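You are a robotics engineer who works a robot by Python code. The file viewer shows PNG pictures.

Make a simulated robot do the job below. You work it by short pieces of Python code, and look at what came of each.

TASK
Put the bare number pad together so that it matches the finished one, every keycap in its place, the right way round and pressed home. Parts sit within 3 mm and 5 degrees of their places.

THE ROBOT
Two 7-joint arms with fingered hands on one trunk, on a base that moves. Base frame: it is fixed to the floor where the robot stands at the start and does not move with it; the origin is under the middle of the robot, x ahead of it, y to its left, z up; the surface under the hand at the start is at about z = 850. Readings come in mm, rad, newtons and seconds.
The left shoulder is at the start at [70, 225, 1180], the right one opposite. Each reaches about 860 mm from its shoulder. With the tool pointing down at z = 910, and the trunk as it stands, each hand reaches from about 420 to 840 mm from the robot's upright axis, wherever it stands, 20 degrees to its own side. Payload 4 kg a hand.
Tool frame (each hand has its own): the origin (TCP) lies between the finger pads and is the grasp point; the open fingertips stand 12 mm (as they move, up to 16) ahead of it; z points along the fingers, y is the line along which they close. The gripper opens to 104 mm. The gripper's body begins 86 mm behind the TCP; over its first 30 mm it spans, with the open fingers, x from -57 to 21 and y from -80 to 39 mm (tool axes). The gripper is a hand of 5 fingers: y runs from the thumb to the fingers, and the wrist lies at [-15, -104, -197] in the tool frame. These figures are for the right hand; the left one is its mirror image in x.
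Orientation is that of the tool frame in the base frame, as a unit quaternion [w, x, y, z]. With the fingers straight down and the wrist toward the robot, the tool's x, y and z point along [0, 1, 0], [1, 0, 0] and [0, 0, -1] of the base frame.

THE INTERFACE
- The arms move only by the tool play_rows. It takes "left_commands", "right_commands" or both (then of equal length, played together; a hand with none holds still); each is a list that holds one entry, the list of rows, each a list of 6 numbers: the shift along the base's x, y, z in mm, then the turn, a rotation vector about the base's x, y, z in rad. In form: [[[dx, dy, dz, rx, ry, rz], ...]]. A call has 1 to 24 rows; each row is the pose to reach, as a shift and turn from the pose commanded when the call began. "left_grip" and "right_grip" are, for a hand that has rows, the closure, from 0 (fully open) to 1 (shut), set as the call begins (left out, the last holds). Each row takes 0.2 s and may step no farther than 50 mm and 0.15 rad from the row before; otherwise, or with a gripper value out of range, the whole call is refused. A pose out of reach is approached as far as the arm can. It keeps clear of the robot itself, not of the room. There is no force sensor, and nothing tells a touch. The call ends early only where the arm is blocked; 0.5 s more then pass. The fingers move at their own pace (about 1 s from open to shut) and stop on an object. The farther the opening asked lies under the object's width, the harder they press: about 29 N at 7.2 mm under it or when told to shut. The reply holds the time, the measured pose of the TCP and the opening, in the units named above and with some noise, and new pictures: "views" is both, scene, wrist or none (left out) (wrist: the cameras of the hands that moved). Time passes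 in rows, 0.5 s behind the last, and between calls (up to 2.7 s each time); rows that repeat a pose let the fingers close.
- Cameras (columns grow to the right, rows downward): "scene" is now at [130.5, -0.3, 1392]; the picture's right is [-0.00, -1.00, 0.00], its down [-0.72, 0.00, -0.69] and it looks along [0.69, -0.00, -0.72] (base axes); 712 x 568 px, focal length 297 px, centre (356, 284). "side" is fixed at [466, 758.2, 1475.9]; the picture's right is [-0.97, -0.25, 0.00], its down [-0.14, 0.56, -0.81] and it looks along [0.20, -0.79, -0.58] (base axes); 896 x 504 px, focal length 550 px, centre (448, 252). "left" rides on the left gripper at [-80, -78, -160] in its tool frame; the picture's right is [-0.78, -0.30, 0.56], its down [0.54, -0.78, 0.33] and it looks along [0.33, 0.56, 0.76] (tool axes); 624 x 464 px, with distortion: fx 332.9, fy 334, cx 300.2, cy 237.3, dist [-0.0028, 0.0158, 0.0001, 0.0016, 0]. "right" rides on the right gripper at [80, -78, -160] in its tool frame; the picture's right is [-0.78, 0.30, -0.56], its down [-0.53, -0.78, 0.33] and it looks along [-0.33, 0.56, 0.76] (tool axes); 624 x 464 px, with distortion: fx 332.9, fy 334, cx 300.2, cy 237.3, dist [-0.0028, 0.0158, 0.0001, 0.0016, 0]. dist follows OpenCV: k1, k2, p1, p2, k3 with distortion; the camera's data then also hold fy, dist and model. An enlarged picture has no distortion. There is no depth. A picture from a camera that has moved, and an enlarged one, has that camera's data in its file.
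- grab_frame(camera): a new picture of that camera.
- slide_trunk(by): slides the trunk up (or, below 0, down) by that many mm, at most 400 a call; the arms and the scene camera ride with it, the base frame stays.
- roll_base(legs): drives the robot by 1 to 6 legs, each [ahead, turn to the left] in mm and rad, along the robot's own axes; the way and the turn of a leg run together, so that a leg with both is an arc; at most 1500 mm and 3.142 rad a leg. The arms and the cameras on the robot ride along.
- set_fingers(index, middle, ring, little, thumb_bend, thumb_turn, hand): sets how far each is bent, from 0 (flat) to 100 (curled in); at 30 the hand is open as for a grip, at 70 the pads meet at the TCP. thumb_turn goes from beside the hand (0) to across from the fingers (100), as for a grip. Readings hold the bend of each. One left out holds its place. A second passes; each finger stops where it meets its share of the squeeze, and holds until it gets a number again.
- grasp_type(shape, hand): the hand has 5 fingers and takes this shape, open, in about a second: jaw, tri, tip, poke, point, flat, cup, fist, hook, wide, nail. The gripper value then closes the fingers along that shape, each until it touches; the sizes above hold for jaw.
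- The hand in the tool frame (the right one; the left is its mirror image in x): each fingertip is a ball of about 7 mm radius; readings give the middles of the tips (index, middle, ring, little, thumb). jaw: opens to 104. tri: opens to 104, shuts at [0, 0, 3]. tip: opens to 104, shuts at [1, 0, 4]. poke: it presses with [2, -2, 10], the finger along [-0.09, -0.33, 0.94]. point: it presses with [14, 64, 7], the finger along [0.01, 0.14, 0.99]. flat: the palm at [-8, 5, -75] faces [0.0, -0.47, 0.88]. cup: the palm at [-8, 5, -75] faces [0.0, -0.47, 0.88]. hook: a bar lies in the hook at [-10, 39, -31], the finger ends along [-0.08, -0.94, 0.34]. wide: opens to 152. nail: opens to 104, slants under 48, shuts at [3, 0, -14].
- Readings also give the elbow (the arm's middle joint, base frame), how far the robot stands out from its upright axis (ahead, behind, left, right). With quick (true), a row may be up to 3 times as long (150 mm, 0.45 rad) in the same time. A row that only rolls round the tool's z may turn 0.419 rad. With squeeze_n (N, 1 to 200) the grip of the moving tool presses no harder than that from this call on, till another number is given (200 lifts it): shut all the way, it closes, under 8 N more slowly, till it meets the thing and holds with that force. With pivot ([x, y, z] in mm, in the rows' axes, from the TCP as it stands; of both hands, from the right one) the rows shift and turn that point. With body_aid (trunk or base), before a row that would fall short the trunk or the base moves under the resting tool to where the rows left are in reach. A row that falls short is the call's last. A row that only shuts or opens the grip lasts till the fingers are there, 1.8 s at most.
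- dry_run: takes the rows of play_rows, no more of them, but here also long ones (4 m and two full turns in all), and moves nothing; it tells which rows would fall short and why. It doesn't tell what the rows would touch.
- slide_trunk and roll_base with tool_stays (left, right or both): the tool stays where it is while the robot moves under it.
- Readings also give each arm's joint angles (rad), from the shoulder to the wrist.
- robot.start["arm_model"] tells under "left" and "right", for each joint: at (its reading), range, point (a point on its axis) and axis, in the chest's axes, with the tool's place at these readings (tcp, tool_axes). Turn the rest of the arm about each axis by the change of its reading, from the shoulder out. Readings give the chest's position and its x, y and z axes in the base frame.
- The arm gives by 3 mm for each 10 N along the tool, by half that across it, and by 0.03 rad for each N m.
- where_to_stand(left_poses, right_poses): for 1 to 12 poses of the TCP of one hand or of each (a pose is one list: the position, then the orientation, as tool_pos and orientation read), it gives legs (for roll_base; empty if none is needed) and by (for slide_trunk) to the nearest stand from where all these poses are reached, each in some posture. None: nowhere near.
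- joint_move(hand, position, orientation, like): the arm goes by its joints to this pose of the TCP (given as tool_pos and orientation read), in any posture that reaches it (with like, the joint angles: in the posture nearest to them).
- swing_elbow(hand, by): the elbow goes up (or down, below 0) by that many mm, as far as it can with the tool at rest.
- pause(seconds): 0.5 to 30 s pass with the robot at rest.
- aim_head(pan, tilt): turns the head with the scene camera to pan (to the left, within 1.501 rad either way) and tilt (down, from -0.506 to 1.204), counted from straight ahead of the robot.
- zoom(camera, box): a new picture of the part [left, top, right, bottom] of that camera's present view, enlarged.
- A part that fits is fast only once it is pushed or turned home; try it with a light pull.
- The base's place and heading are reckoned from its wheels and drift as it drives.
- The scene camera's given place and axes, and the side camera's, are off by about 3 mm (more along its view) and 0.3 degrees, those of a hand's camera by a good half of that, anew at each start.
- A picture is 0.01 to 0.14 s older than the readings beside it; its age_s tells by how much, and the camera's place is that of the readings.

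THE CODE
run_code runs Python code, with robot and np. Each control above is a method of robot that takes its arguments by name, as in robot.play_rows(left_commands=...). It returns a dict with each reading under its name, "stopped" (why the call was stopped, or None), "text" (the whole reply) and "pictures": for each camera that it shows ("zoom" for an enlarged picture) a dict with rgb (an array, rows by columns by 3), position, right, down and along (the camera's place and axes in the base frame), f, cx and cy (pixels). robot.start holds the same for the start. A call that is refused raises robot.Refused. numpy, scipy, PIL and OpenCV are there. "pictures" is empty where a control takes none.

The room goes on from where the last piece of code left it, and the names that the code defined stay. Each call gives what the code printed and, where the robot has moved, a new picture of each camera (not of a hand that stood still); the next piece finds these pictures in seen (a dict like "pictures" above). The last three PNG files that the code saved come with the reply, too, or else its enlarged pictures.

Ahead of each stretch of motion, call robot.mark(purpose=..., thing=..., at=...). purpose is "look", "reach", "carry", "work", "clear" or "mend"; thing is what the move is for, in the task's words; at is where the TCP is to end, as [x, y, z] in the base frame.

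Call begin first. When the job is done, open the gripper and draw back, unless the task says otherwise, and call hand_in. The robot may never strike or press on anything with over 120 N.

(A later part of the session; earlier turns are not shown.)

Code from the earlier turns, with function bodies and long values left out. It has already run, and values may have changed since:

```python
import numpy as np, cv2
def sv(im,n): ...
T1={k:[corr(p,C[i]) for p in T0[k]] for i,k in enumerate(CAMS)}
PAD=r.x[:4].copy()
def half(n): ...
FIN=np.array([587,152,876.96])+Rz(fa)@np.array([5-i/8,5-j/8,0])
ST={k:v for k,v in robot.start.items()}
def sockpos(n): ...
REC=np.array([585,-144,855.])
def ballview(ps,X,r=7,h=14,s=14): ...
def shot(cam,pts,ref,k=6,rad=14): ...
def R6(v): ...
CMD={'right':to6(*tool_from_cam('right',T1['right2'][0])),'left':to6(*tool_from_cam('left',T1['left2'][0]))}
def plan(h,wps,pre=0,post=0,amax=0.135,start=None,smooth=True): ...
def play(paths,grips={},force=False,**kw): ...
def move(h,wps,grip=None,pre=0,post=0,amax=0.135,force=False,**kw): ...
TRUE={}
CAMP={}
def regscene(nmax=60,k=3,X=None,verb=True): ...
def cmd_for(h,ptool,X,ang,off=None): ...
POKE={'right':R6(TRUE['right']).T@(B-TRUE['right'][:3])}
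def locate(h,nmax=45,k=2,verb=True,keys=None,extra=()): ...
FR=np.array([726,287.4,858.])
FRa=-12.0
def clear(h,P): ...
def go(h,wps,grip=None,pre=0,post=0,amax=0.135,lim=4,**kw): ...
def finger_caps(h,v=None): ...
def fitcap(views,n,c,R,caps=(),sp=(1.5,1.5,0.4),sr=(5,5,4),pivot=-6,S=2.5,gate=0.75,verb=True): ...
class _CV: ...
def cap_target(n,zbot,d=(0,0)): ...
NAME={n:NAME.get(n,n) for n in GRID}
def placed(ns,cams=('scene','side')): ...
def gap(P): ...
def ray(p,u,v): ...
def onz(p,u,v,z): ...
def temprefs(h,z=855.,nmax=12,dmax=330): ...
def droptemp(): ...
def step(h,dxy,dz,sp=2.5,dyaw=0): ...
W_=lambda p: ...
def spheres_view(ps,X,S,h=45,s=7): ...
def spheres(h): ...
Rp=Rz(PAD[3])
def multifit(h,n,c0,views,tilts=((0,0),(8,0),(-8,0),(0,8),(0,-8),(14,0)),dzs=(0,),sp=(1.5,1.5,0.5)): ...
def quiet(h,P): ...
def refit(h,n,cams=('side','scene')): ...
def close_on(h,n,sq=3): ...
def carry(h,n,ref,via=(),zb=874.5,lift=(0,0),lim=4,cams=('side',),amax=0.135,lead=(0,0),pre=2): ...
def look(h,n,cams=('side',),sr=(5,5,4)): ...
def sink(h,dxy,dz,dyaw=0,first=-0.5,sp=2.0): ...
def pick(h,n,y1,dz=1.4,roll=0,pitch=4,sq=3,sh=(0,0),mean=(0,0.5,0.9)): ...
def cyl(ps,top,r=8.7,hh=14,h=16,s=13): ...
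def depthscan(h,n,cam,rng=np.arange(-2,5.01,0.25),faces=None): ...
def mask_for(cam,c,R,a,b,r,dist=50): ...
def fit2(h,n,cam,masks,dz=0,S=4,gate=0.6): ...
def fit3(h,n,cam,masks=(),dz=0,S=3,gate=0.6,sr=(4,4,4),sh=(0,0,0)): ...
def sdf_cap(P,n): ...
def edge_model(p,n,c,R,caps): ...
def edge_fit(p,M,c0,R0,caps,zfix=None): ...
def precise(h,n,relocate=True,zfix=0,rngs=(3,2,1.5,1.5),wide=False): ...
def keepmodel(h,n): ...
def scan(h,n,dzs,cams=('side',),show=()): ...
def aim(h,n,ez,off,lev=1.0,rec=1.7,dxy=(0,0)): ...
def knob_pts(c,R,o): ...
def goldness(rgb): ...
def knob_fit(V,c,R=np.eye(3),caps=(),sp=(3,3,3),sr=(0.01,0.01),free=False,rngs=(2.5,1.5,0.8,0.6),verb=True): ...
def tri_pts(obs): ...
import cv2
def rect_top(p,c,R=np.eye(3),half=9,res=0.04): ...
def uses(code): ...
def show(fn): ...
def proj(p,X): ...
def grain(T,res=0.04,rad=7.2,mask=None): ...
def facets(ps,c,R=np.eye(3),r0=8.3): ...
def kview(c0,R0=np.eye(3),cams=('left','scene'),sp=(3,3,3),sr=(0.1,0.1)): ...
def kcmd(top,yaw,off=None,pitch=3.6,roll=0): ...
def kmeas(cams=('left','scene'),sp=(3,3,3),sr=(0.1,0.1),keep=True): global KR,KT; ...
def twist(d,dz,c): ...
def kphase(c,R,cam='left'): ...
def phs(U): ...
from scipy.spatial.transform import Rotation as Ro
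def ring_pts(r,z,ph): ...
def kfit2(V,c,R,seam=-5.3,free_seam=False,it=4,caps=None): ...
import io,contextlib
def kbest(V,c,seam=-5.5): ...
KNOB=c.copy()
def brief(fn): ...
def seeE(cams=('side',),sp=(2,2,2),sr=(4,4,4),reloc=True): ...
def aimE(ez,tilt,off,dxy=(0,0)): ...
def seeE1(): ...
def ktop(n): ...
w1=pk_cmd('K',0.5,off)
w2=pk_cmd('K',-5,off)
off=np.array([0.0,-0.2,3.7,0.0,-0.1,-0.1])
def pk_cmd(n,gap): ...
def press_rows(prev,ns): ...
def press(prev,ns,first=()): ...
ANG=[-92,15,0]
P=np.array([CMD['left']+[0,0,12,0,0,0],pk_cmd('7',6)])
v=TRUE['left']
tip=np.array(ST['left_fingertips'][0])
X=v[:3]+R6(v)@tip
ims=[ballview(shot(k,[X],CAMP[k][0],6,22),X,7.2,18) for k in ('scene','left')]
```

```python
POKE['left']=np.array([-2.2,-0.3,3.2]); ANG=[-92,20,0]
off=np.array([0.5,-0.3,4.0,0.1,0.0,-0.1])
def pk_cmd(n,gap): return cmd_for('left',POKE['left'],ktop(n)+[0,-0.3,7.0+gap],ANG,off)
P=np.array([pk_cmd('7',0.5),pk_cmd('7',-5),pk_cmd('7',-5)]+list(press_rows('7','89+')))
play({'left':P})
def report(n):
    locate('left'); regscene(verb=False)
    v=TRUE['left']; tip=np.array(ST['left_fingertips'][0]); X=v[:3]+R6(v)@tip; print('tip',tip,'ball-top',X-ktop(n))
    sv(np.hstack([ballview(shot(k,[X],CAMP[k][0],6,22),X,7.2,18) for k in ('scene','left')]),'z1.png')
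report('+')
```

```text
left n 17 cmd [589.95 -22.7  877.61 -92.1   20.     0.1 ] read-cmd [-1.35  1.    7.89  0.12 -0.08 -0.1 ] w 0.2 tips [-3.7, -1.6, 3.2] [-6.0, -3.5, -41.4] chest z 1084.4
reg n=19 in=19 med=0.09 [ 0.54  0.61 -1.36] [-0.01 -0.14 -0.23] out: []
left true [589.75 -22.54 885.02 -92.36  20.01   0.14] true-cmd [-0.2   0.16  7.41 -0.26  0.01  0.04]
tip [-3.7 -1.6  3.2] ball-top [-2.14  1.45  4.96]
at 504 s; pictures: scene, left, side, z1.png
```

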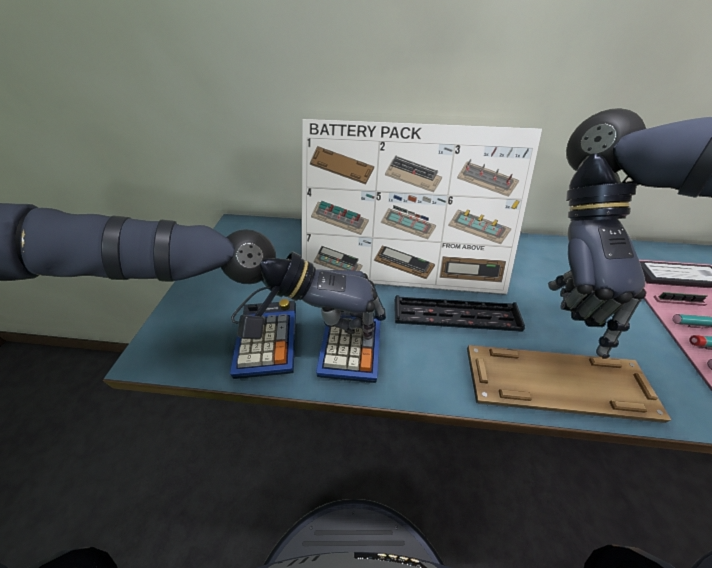

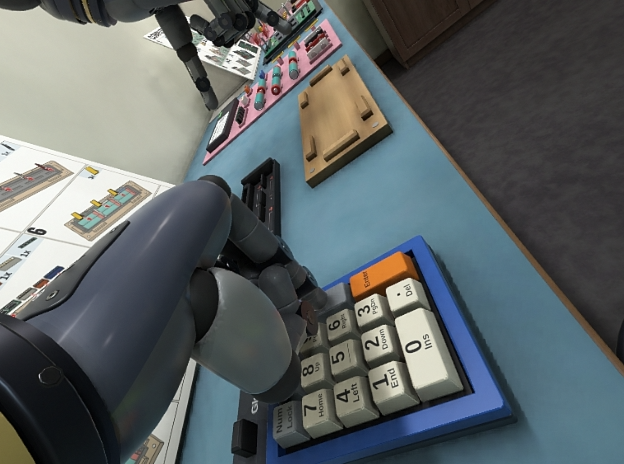

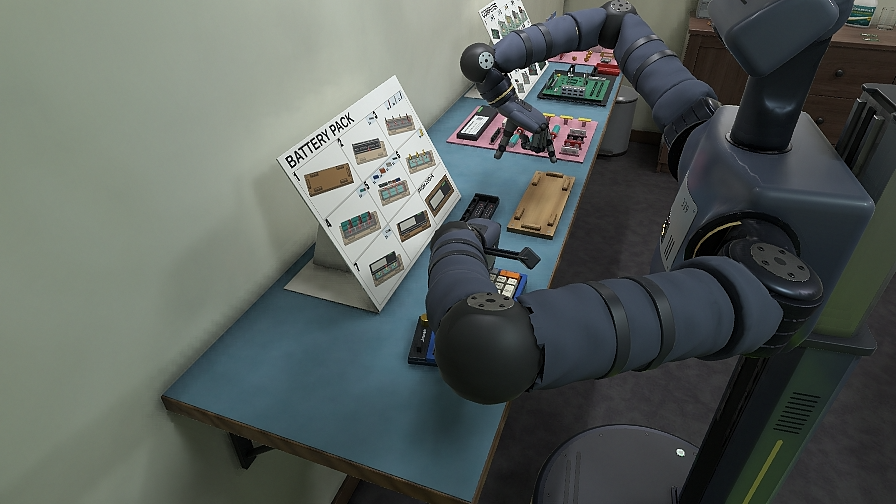

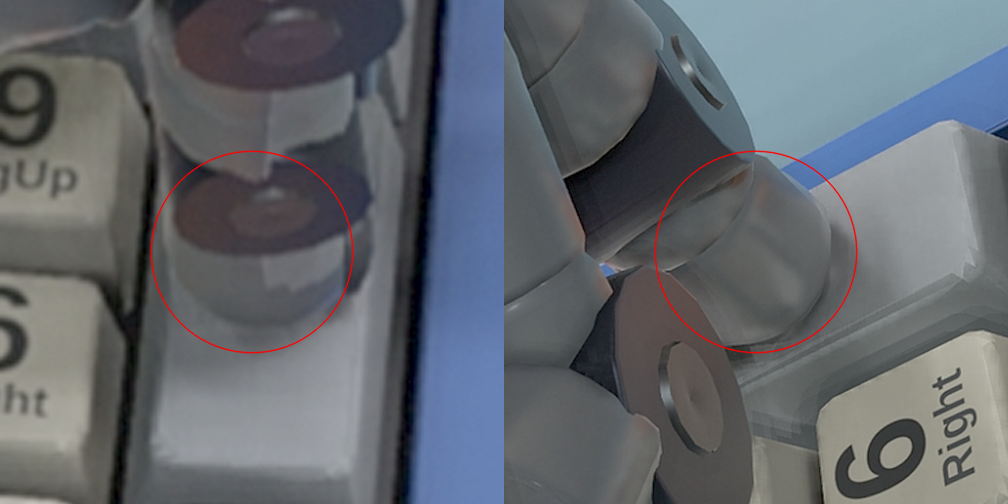

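```python
brief(placed)
def meas(ns,cams):
    out={}
    for n in ns:
        c=cap_target(n,865.5)
        V={k:shot(k,[c],CAMP[k][0],6 if k!='left' else 4,16+sum(half(n))) for k in cams}
        s=io.StringIO()
        with contextlib.redirect_stdout(s):
            o=fitcap(V,n,c,Rp,finger_caps('left'),(1,1,1),(3,3,3))
        if not o: print(n,'no view'); continue
        c1,R1=o; d=Rp.T@(c1+R1@[0,0,-6]-c-[0,0,-6]); a=np.degrees(Ro.from_matrix(Rp.T@R1).as_rotvec())
        out[n]=np.r_[d,a]; print(n,d,a,s.getvalue().split('views')[-1].strip())
    return out
M0=meas('74152.03E',('left','scene'))
```

```text
placed (ns, cams=('scene', 'side'))
'scene' cams CONTAINS_OP to L1 regscene 40 False ('verb',) CALL_KW POP_TOP BUILD_LIST =ims; ns GET_ITER EXTENDED_ARG to L9 =n; cap_target n 865.6 CALL =c, cams; GET_ITER k SWAP BUILD_MAP SWAP GET_ITER to L4 =k, k; shot k, c BUILD_LIST CAMP k BINARY_SUBSCR 0 BINARY_SUBSCR 6 16 CALL MAP_ADD to L3 END_FOR POP_TOP =V; =k; fitcap V, n c Rz PAD 3 BINARY_SUBSCR CALL () (0.7, 0.7, 3) (6, 6, 5) -10 5 0.75 ('pivot', 'S', 'gate') CALL_KW =out; out to L5 out UNPACK_SEQUENCE =c, R; Rz PAD 3 BINARY_SUBSCR CALL =Rp; print '  seat' n, Rp T c sockpos n CALL - @ None 2 BINARY_SLICE 'z' round c 2 BINARY_SUBSCR 2 CALL 'ang' np degrees Rot from_matrix Rp T R @ CALL as_rotvec CALL CALL CALL POP_TOP to L6 Rz PAD 3 BINARY_SUBSCR CALL =R; ims, V GET_ITER k SWAP BUILD_LIST SWAP GET_ITER to L8 =k; capbox V, k BINARY_SUBSCR n, c R CALL LIST_APPEND to L7 END_FOR POP_TOP SWAP =k; += =ims; EXTENDED_ARG to L2 END_FOR POP_TOP np hstack ims CALL RETURN_VALUE SWAP POP_TOP SWAP =k; RERAISE SWAP POP_TOP SWAP =k; RERAISE
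7 [0.2  0.02 0.16] [ 0.45 -0.19  0.04] [('left', 0.99, 59, 53)]
4 [ 0.3  -0.   -0.27] [-0.3  -0.18  0.05] [('left', 0.99, 64, 55), ('scene', 0.97, 38, 38)]
1 [ 0.01 -0.04  0.03] [-0.06 -1.11  1.07] [('left', 0.81, 70, 54)]
5 [ 0.14 -0.13  0.19] [-0.8  -0.22  0.31] [('left', 0.98, 57, 44), ('scene', 0.97, 40, 37)]
2 [-0.06 -0.04 -0.15] [-0.71 -0.47 -0.57] [('left', 0.89, 51, 38), ('scene', 0.83, 36, 35)]
. [-0.03  0.04 -0.08] [-0.92 -0.   -2.06] [('left', 0.97, 56, 47), ('scene', 0.96, 50, 43)]
0 [-0.05  0.03  0.3 ] [-0.62  1.32 -0.82] [('left', 0.99, 108, 101), ('scene', 0.98, 88, 83)]
3 [ 0.21 -0.24 -0.12] [-0.54 -0.23  0.06] [('left', 0.94, 59, 45), ('scene', 0.89, 36, 33)]
E [-0.28 -0.08  0.05] [-0.17  0.9   0.09] [('left', 0.92, 87, 72), ('scene', 0.79, 111, 80)]
at 504 s; pictures: 2994_zoom.png, 2996_zoom.png, 2998_zoom.png
```

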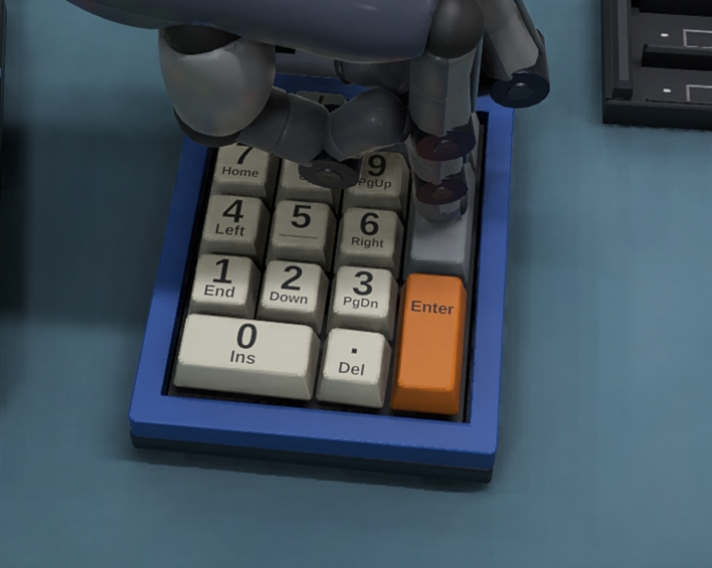

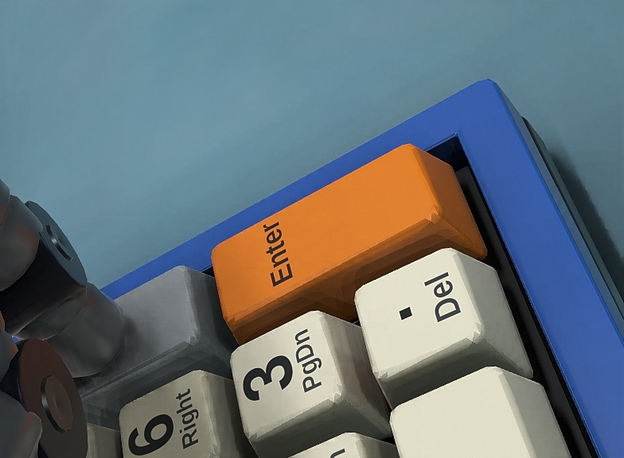

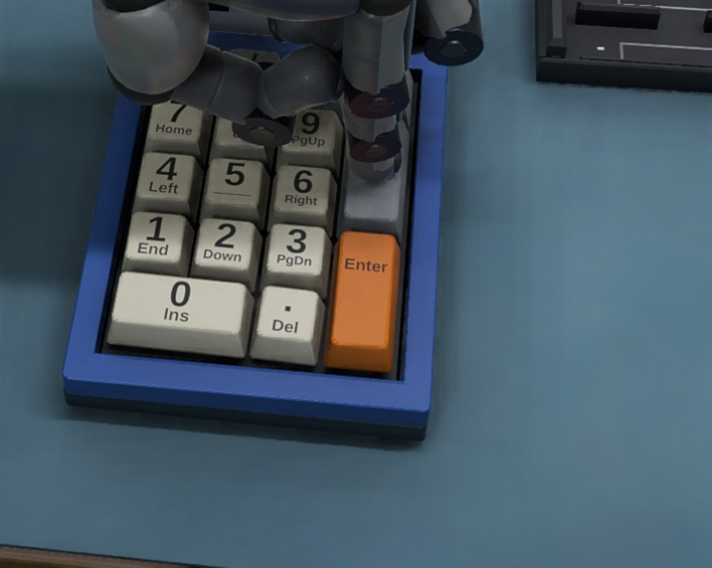

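```python
def press(prev,ns):
    P=press_rows(prev,ns)
    robot.mark(purpose='work',thing='keycaps '+', '.join(NAME[n] for n in ns),at=[float(x) for x in P[-1][:3]])
    r=play({'left':P})
    return r
press('+','65412')
report('2')
```

```text
left n 24 cmd [565.64  18.1  877.61 -92.1   20.     0.1 ] read-cmd [-0.84  1.4   8.69  0.1  -0.08  0.02] w 0.2 tips [-2.6, 1.0, 4.1] [-6.0, -3.5, -41.4] chest z 1087.0
reg n=9 in=9 med=0.04 [ 2.34  0.25 -0.68] [ 0.1  -0.12 -0.22] out: []
left true [565.86  17.97 885.24 -92.3   19.98   0.14] true-cmd [ 0.22 -0.14  7.63 -0.2  -0.02  0.04]
tip [-2.6  1.   4.1] ball-top [-0.73 -1.64  5.22]
at 510 s; pictures: scene, left, side, z1.png
```

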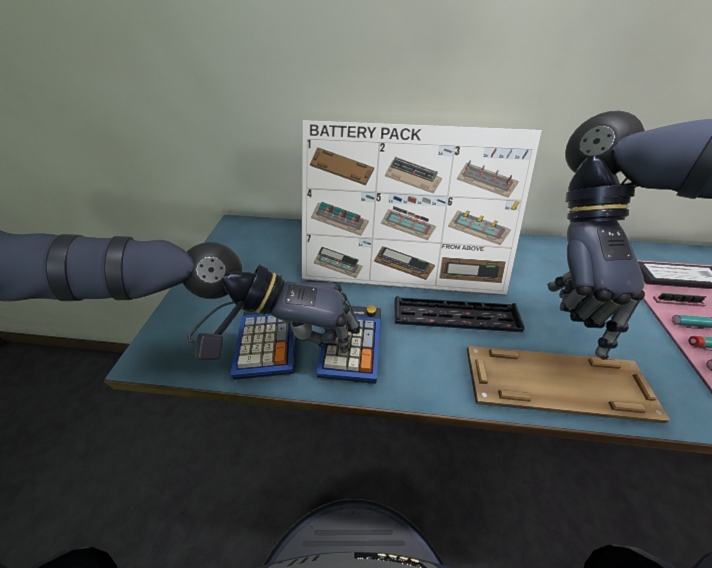

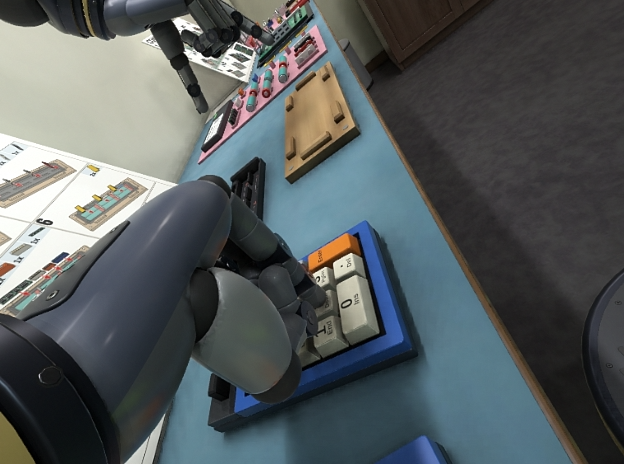

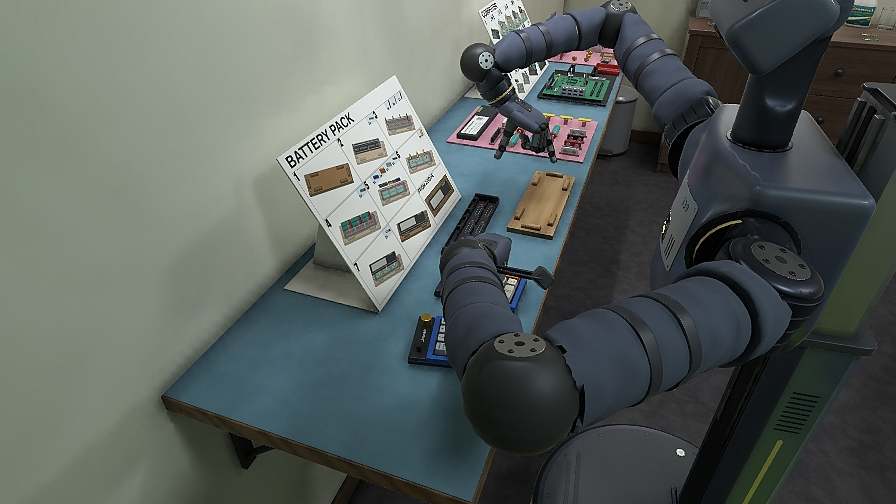

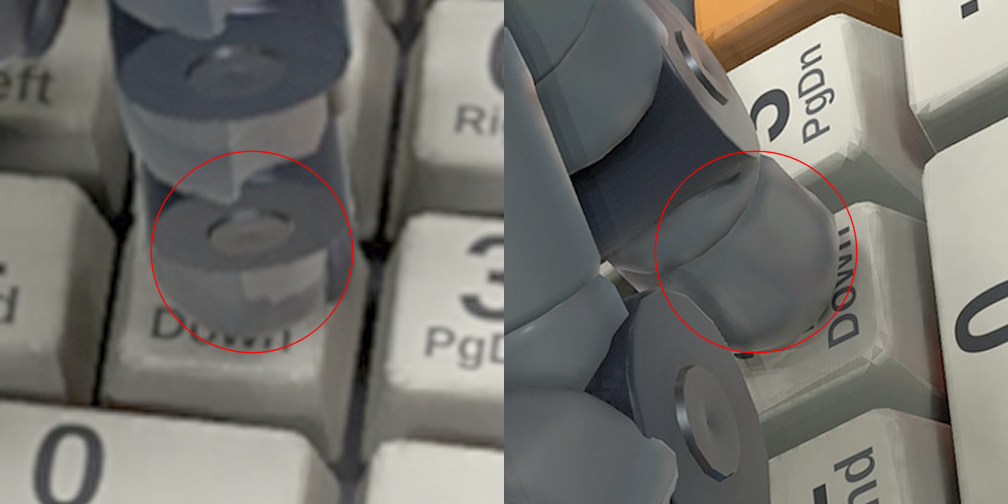

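```python
press('2','3E.0')
report('0')
M1=meas('.3E',('left','scene'))
print(M0['.'],M0['3'],M0['E'])
```

```text
left n 19 cmd [547.75  29.56 877.61 -92.1   20.     0.1 ] read-cmd [-0.55  3.14  8.79  0.1   0.03  0.02] w 0.2 tips [-2.6, 1.0, 4.1] [-6.0, -3.5, -41.4] chest z 1085.9
reg n=7 in=7 med=0.03 [ 0.31 -0.13  0.64] [ 0.05 -0.17 -0.11] out: []
left true [548.34  30.71 885.39 -92.21  20.08   0.22] true-cmd [ 0.59  1.15  7.78 -0.11  0.08  0.12]
tip [-2.6  1.   4.1] ball-top [-0.36 -0.36  5.37]
. [-0.22  0.01  0.33] [-0.47 -0.43 -1.29] [('left', 0.96, 39, 33), ('scene', 0.94, 50, 41)]
3 [ 0.15 -0.07  0.05] [-0.62  0.01  0.03] [('scene', 0.97, 36, 33)]
E [0.1  0.05 0.06] [-0.76  0.37 -0.15] [('scene', 0.97, 105, 79)]
[-0.03  0.04 -0.08 -0.92 -0.   -2.06] [ 0.21 -0.24 -0.12 -0.54 -0.23  0.06] [-0.28 -0.08  0.05 -0.17  0.9   0.09]
at 514 s; pictures: scene, left, side, z1.png
```

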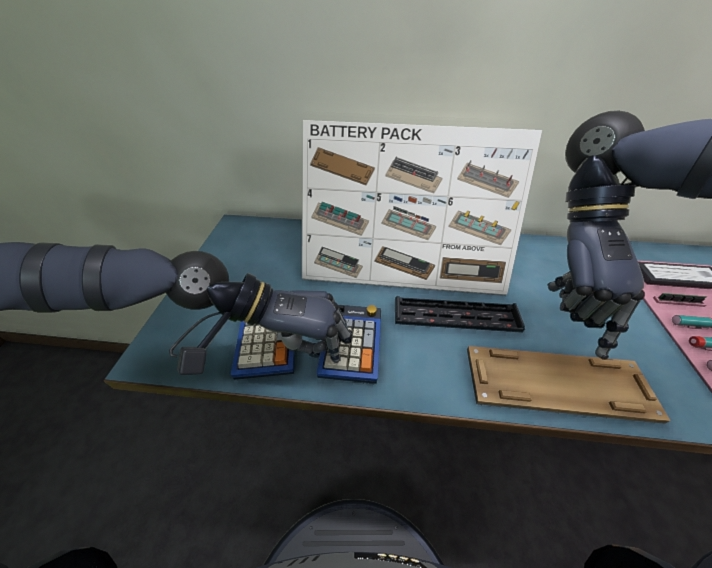

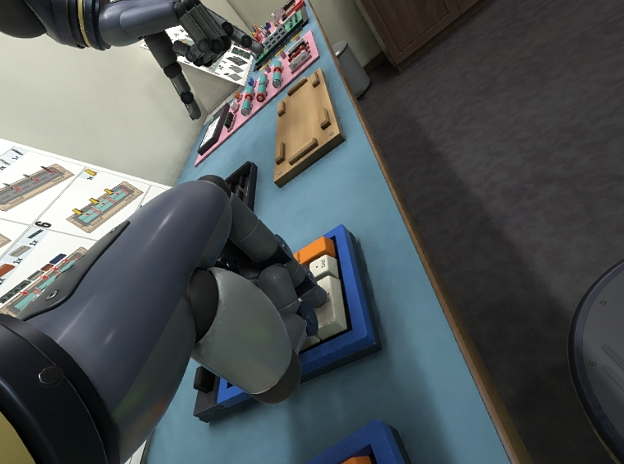

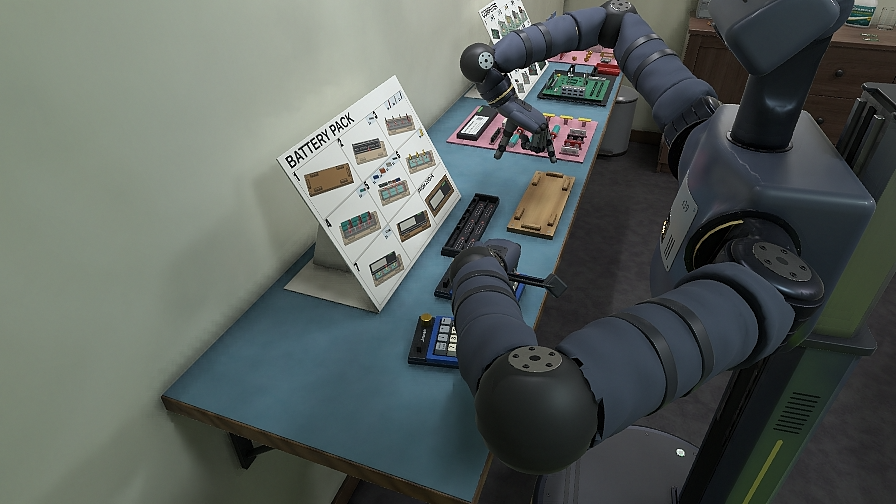

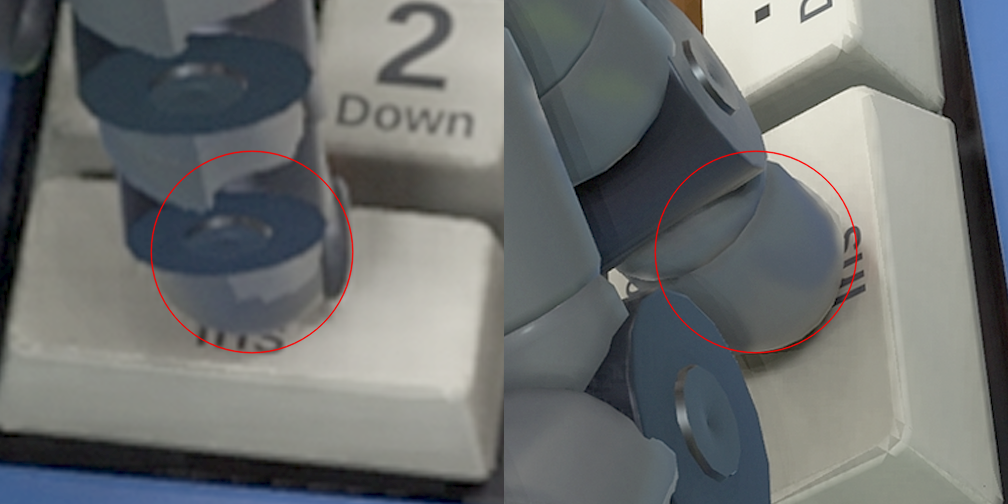

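```python
s=CMD['left'].copy()
w=[(s+[0,0,16,0,0,0],16),(s+[5,30,45,0,-3,0],40),(np.array([590,330,935,-92,5,0.]),45)]
P=plan('left',w); q=quiet('left',P); print(len(P),q,clear('left',P))
robot.mark(purpose='clear',thing='number pad',at=[590,330,935])
go('left',w)
locate('left'); regscene()
before={'-':(0.11,876.75,-0.72),'*':(-0.25,876.47,1.12),'/':(0.13,876.32,0.09),'N':(-0.05,876.95,-0.03),'7':(0.07,876.44,0.02),'8':(-0.06,876.69,-0.48),'9':(-0.07,876.6,0.5),'+':(-0.18,876.62,-0.49),'6':(0,876.5,-0.14),'5':(-0.05,876.85,0.55),'4':(-0.01,876.62,0.04),'1':(-0.22,876.51,0.12),'2':(0.01,876.42,-0.81),'3':(-0.23,876.75,0.07),'E':(-0.06,876.27,-0.09),'.':(0.08,876.61,-1.46),'0':(-0.04,876.92,-0.8)}
def allseats():
    out={}
    for n in before:
        c=cap_target(n,865.6)
        V={'scene':shot('scene',[c],CAMP['scene'][0],6,16)}
        with contextlib.redirect_stdout(io.StringIO()):
            o=fitcap(V,n,c,Rp,(),(0.7,0.7,3),(6,6,5),pivot=-10,S=5,gate=0.75)
        c1,R1=o; out[n]=((Rp.T@(c1-sockpos(n)))[1],c1[2],np.degrees(Ro.from_matrix(Rp.T@R1).as_rotvec())[2])
    return out
after=allseats()
for n in before: print(n,np.round(before[n],2),np.round(after[n],2))
B=np.array(list(before.values())); A=np.array([after[n] for n in before]); print(B.mean(0),B.std(0),A.mean(0),A.std(0))
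```

```text
10 ok {'poster': (166, 'pip4', 0), 'wall': (342, 'mcp4', 9), 'table': (11, 'tknuck', 0)}
left n 10 cmd [590. 330. 935. -92.   5.   0.] read-cmd [-2.7   3.7   7.2   0.4   0.05 -0.16] w 0.2 tips [-2.6, 1.0, 4.1] [-6.0, -3.5, -41.4] chest z 1087.5
reg n=39 in=39 med=0.08 [ 1.44 -0.55  0.83] [ 0.03 -0.03 -0.25] out: []
left true [588.55 330.87 941.12 -91.75   5.08  -0.02] true-cmd [-1.45  0.87  6.12  0.25  0.08 -0.02]
reg n=60 in=60 med=0.06 [-1.61 -2.24  1.7 ] [-0.19  0.14 -0.08] out: []
- [  0.11 876.75  -0.72] [  0.04 876.75  -0.56]
* [ -0.25 876.47   1.12] [ -0.06 876.8    0.95]
/ [  0.13 876.32   0.09] [ -0.02 876.71   0.18]
N [ -0.05 876.95  -0.03] [ -0.02 876.78  -0.03]
7 [  0.07 876.44   0.02] [ -0.01 876.69  -0.01]
8 [ -0.06 876.69  -0.48] [ -0.04 876.75  -0.45]
9 [ -0.07 876.6    0.5 ] [ -0.04 876.73   0.92]
+ [ -0.18 876.62  -0.49] [  0.03 876.84  -0.54]
6 [  0.   876.5   -0.14] [ -0.04 876.69   0.03]
5 [ -0.05 876.85   0.55] [ -0.03 876.69   0.45]
4 [ -0.01 876.62   0.04] [  0.03 876.68   0.03]
1 [ -0.22 876.51   0.12] [ -0.01 876.69   0.28]
2 [  0.01 876.42  -0.81] [  0.01 876.66  -0.47]
3 [ -0.23 876.75   0.07] [ -0.02 876.7    0.01]
E [ -0.06 876.27  -0.09] [  0.12 876.59  -0.21]
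. [  0.08 876.61  -1.46] [  0.07 876.6   -1.95]
0 [ -0.04 876.92  -0.8 ] [ -0.   876.68  -0.92]
[ -0.05 876.61  -0.15] [0.11 0.19 0.59] [ -0.   876.71  -0.13] [0.04 0.06 0.66]
at 516 s; pictures: scene, left, side, 3077_zoom.png, 3079_zoom.png, 3081_zoom.png
```

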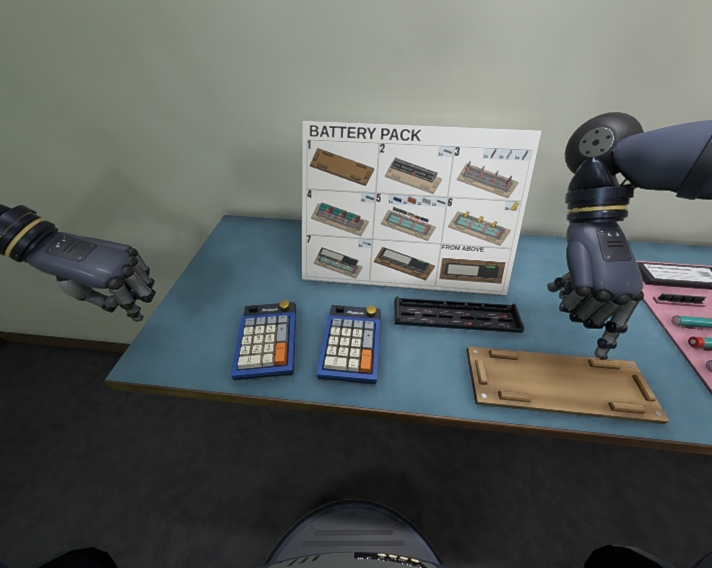

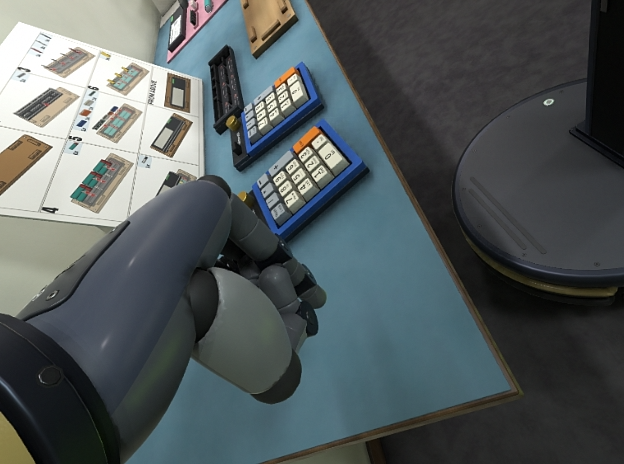

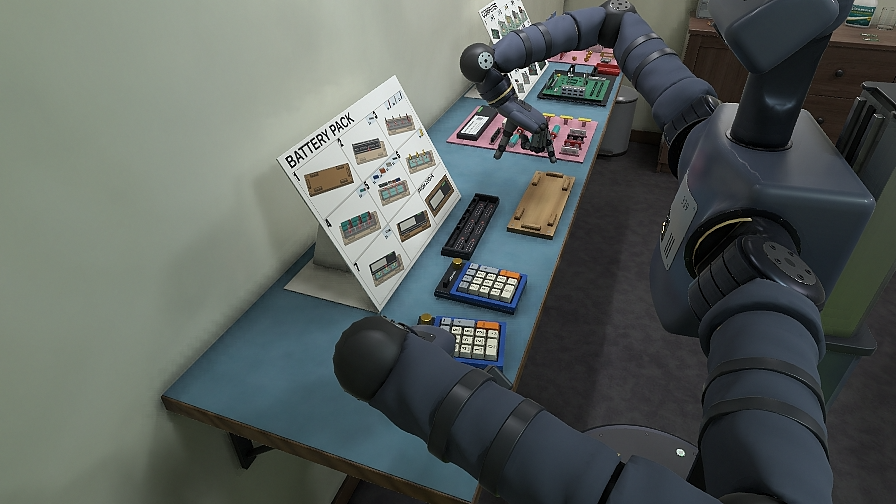

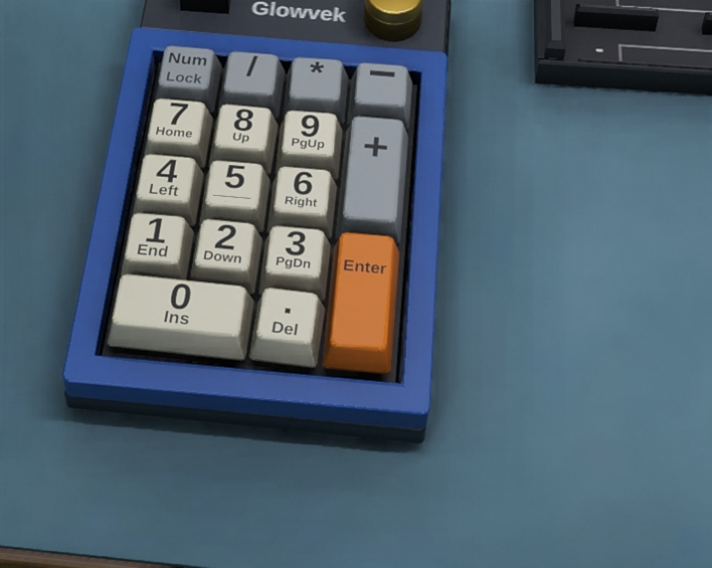

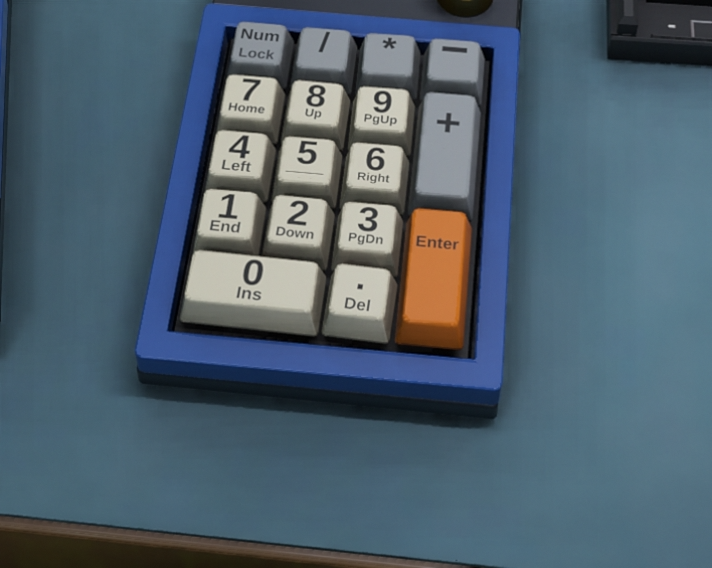

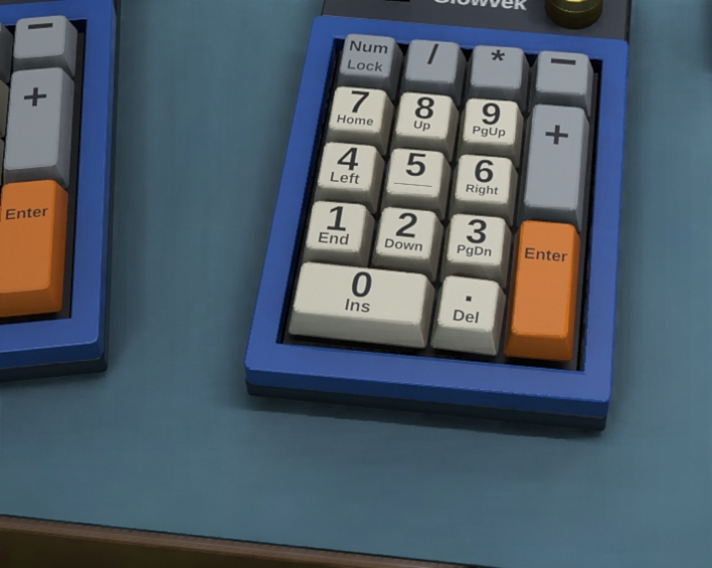

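```python
print({n:np.round(Rp.T@(sockpos(n)-np.r_[PAD[:3]]),2).tolist() for n in 'N-0E.'})
def ortho_pad(p,C,Rq,z,xr=(-62,85),yr=(-55,55),res=0.1):
    xs=np.arange(xr[1],xr[0],-res); ys=np.arange(yr[1],yr[0],-res)
    X=np.r_[C[:2],z]+xs[:,None,None]*Rq[:,0]+ys[None,:,None]*Rq[:,1]
    q=proj(p,X).astype(np.float32)
    return cv2.remap(p['rgb'],q[...,0],q[...,1],cv2.INTER_CUBIC),xs,ys
C=np.r_[PAD[:2],868]
pp={k:shot(k,[C+Rp@[10,0,0]],CAMP[k][0],6,70) for k in ('scene','left')}
print({k:len(v) for k,v in pp.items()})
ims=[]
for k in pp:
    a,xs,ys=ortho_pad(pp[k][0],C,Rp,868); ims.append(a)
sv(cv2.resize(np.hstack(ims),None,fx=0.6,fy=0.6,interpolation=cv2.INTER_AREA),'z1.png')
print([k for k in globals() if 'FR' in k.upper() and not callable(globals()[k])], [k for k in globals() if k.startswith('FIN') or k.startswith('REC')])
```

```text
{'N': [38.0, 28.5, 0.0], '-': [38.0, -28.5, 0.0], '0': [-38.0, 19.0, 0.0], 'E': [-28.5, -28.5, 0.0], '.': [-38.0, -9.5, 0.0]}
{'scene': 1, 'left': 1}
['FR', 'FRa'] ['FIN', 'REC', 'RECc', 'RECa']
at 516 s; pictures: z1.png
```

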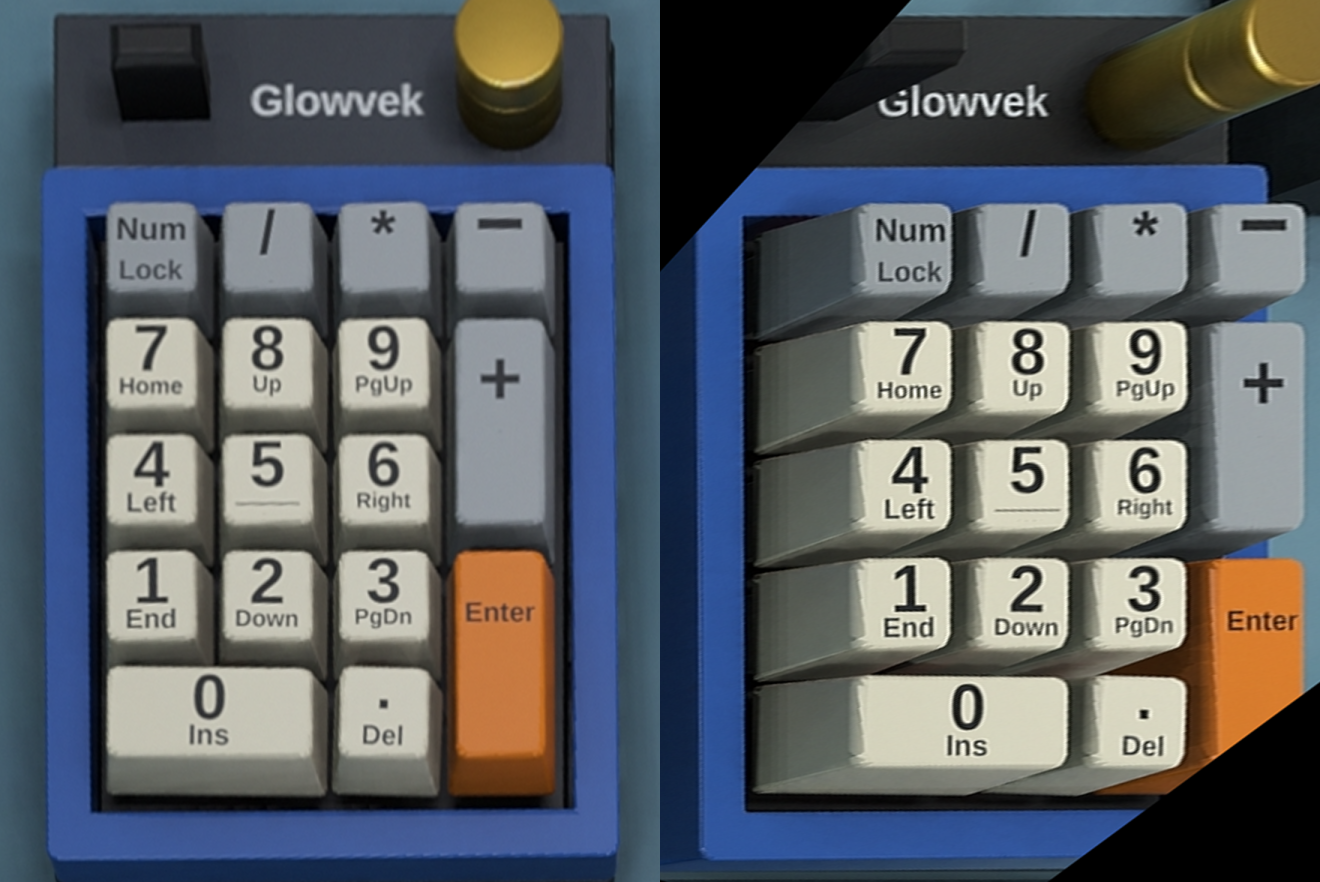

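```python
import os,glob
fs=sorted(glob.glob('*.png'),key=os.path.getmtime)
print(os.getcwd(),len(fs),fs[:80])
print(FR,FRa,FIN,REC)
```

```text
/workdir/runs/start0 3 ['z3.png', 'z2.png', 'z1.png']
[726.  287.4 858. ] -12.0 [588.46 151.01 876.96] [ 585. -144.  855.]
at 516 s; pictures: none, as the robot has not moved
```

```python
found=[];seenid=set()
def walk(o,path,d=0):
    if d>3 or id(o) in seenid: return
    if isinstance(o,dict):
        seenid.add(id(o))
        if 'rgb' in o and 'position' in o: found.append((path,o)); return
        for k,v_ in list(o.items()): walk(v_,path+'/'+str(k),d+1)
    elif isinstance(o,(list,tuple)) and len(o)<100:
        for i,v_ in enumerate(o): walk(v_,path+'/'+str(i),d+1)
for k,v_ in list(globals().items()):
    if not k.startswith('_') and k not in('found','seen','CAMP'): walk(v_,k)
cands=[]
for path,p in found:
    try:
        Cc=np.array([[581.8,5.9,862]]); q=proj(p,Cc)[0]; H_,W_=p['rgb'].shape[:2]
        dist_=np.linalg.norm(Cc[0]-np.array(p['position'])); ppm=p['f']/dist_
        if 40<q[0]<W_-40 and 40<q[1]<H_-40 and (Cc[0]-p['position'])@np.array(p['along'])>0:
            q=q.astype(int); r_=int(40*ppm); a=p['rgb'][max(q[1]-r_,0):q[1]+r_,max(q[0]-r_,0):q[0]+r_].astype(int)
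            blue=((a[...,2]>a[...,0]+60)&(a[...,2]>a[...,1]+40)).mean(); white=(a.min(2)>150).mean()
            cands.append((path,round(ppm,1),round(blue,2),round(white,2),p))
    except Exception as e: pass
print(len(found),[(c_[:4]) for c_ in cands])
bare=sorted([c_ for c_ in cands if c_[2]<0.01 and c_[3]<0.15],key=lambda c_:-c_[1])
print([c_[:2] for c_ in bare])
```

```text
221 [('z1', np.float64(2.3), np.float64(0.0), np.float64(0.07)), ('z3', np.float64(1.4), np.float64(0.0), np.float64(0.12)), ('z5', np.float64(1.8), np.float64(0.0), np.float64(0.07)), ('p', np.float64(3.5), np.float64(0.02), np.float64(0.3)), ('T0/scene/5', np.float64(2.6), np.float64(0.0), np.float64(0.06)), ('T0/scene/6', np.float64(2.6), np.float64(0.0), np.float64(0.06)), ('T0/side/5', np.float64(3.4), np.float64(0.0), np.float64(0.06)), ('T0/left/7', np.float64(3.8), np.float64(0.0), np.float64(0.11)), ('s0/scene', np.float64(0.4), np.float64(0.0), np.float64(0.08)), ('s0/left', np.float64(0.6), np.float64(0.0), np.float64(0.08)), ('s0/side', np.float64(0.6), np.float64(0.0), np.float64(0.07)), ('V/scene/0', np.float64(3.5), np.float64(0.01), np.float64(0.28)), ('T1/scene/5', np.float64(2.5), np.float64(0.0), np.float64(0.06)), ('T1/scene/6', np.float64(2.5), np.float64(0.0), np.float64(0.06)), ('T1/side/5', np.float64(3.4), np.float64(0.0), np.float64(0.06)), ('T1/left/7', np.float64(3.8), np.float64(0.0), np.float64(0.11)), ('T1/left2/0', np.float64(2.3), np.float64(0.0), np.float64(0.11)), ('T1/left2/2', np.float64(2.3), np.float64(0.0), np.float64(0.12)), ('T1/left2/5', np.float64(2.3), np.float64(0.0), np.float64(0.1)), ('T1/scene2/0', np.float64(1.4), np.float64(0.0), np.float64(0.05)), ('sd', np.float64(0.6), np.float64(0.0), np.float64(0.07)), ('sc_', np.float64(0.4), np.float64(0.0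), np.float64(0.08)), ('pc/0', np.float64(3.5), np.float64(0.0), np.float64(0.13)), ('qs/1', np.float64(2.8), np.float64(0.05), np.float64(0.01)), ('qs/5', np.float64(2.8), np.float64(0.03), np.float64(0.01)), ('Vnow/scene/0', np.float64(2.4), np.float64(0.0), np.float64(0.0)), ('Vnow/side/0', np.float64(2.8), np.float64(0.0), np.float64(0.0)), ('Vq/1', np.float64(8.5), np.float64(0.0), np.float64(0.09)), ('old', np.float64(8.5), np.float64(0.0), np.float64(0.0)), ('V0/0', np.float64(8.8), np.float64(0.01), np.float64(0.1)), ('pd_/0', np.float64(3.4), np.float64(0.12), np.float64(0.13)), ('FV/side/0', np.float64(3.4), np.float64(0.1), np.float64(0.16)), ('SV/scene/0', np.float64(3.5), np.float64(0.02), np.float64(0.21)), ('SV/side/0', np.float64(3.4), np.float64(0.13), np.float64(0.18)), ('new/0', np.float64(8.5), np.float64(0.0), np.float64(0.1)), ('S3/scene/0', np.float64(3.5), np.float64(0.0), np.float64(0.0)), ('S3/side/0', np.float64(3.4), np.float64(0.04), np.float64(0.06)), ('pp/scene/0', np.float64(3.5), np.float64(0.01), np.float64(0.32)), ('pp/left/0', np.float64(4.1), np.float64(0.06), np.float64(0.26))]
[('Vq/1', np.float64(8.5)), ('old', np.float64(8.5)), ('new/0', np.float64(8.5)), ('T0/left/7', np.float64(3.8)), ('T1/left/7', np.float64(3.8)), ('pc/0', np.float64(3.5)), ('S3/scene/0', np.float64(3.5)), ('T0/side/5', np.float64(3.4)), ('T1/side/5', np.float64(3.4)), ('Vnow/side/0', np.float64(2.8)), ('T0/scene/5', np.float64(2.6)), ('T0/scene/6', np.float64(2.6)), ('T1/scene/5', np.float64(2.5)), ('T1/scene/6', np.float64(2.5)), ('Vnow/scene/0', np.float64(2.4)), ('z1', np.float64(2.3)), ('T1/left2/0', np.float64(2.3)), ('T1/left2/2', np.float64(2.3)), ('T1/left2/5', np.float64(2.3)), ('z5', np.float64(1.8)), ('z3', np.float64(1.4)), ('T1/scene2/0', np.float64(1.4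)), ('s0/left', np.float64(0.6)), ('s0/side', np.float64(0.6)), ('sd', np.float64(0.6)), ('s0/scene', np.float64(0.4)), ('sc_', np.float64(0.4))]
at 516 s; pictures: none, as the robot has not moved
```

```python
ims=[]
for p in (T1['left'][7],T1['scene'][5],T1['side'][5]):
    a,_,_=ortho_pad(p,C,Rp,862,xr=(-70,90),yr=(-58,58),res=0.25); ims.append(np.clip(a*1.6,0,255).astype(np.uint8))
sv(np.hstack(ims),'z1.png')
fr=[]
for path,p in found:
    if path.startswith(('T0','T1')):
        q=proj(p,np.array([FR]))[0]; H_,W_=p['rgb'].shape[:2]
        if 80<q[0]<W_-80 and 60<q[1]<H_-60 and (FR-p['position'])@np.array(p['along'])>0: fr.append((p['f']/np.linalg.norm(FR-p['position']),path,p))
fr.sort(key=lambda t:-t[0]); print([(round(a,1),b) for a,b,c_ in fr])
sv(np.hstack([cv2.resize(t[2]['rgb'],(640,440)) for t in (fr[0],fr[2])]),'z2.png')
```

```text
[(np.float64(4.0), 'T0/side/9'), (np.float64(4.0), 'T0/side/10'), (np.float64(4.0), 'T1/side/9'), (np.float64(4.0), 'T1/side/10'), (np.float64(4.0), 'T1/side/20'), (np.float64(3.3), 'T0/left/8'), (np.float64(3.3), 'T1/left/8'), (np.float64(2.1), 'T0/scene/0'), (np.float64(2.1), 'T1/scene/0'), (np.float64(2.1), 'T0/scene/4'), (np.float64(2.1), 'T1/scene/4'), (np.float64(1.1), 'T1/scene2/1')]
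at 516 s; pictures: z1.png, z2.png
```

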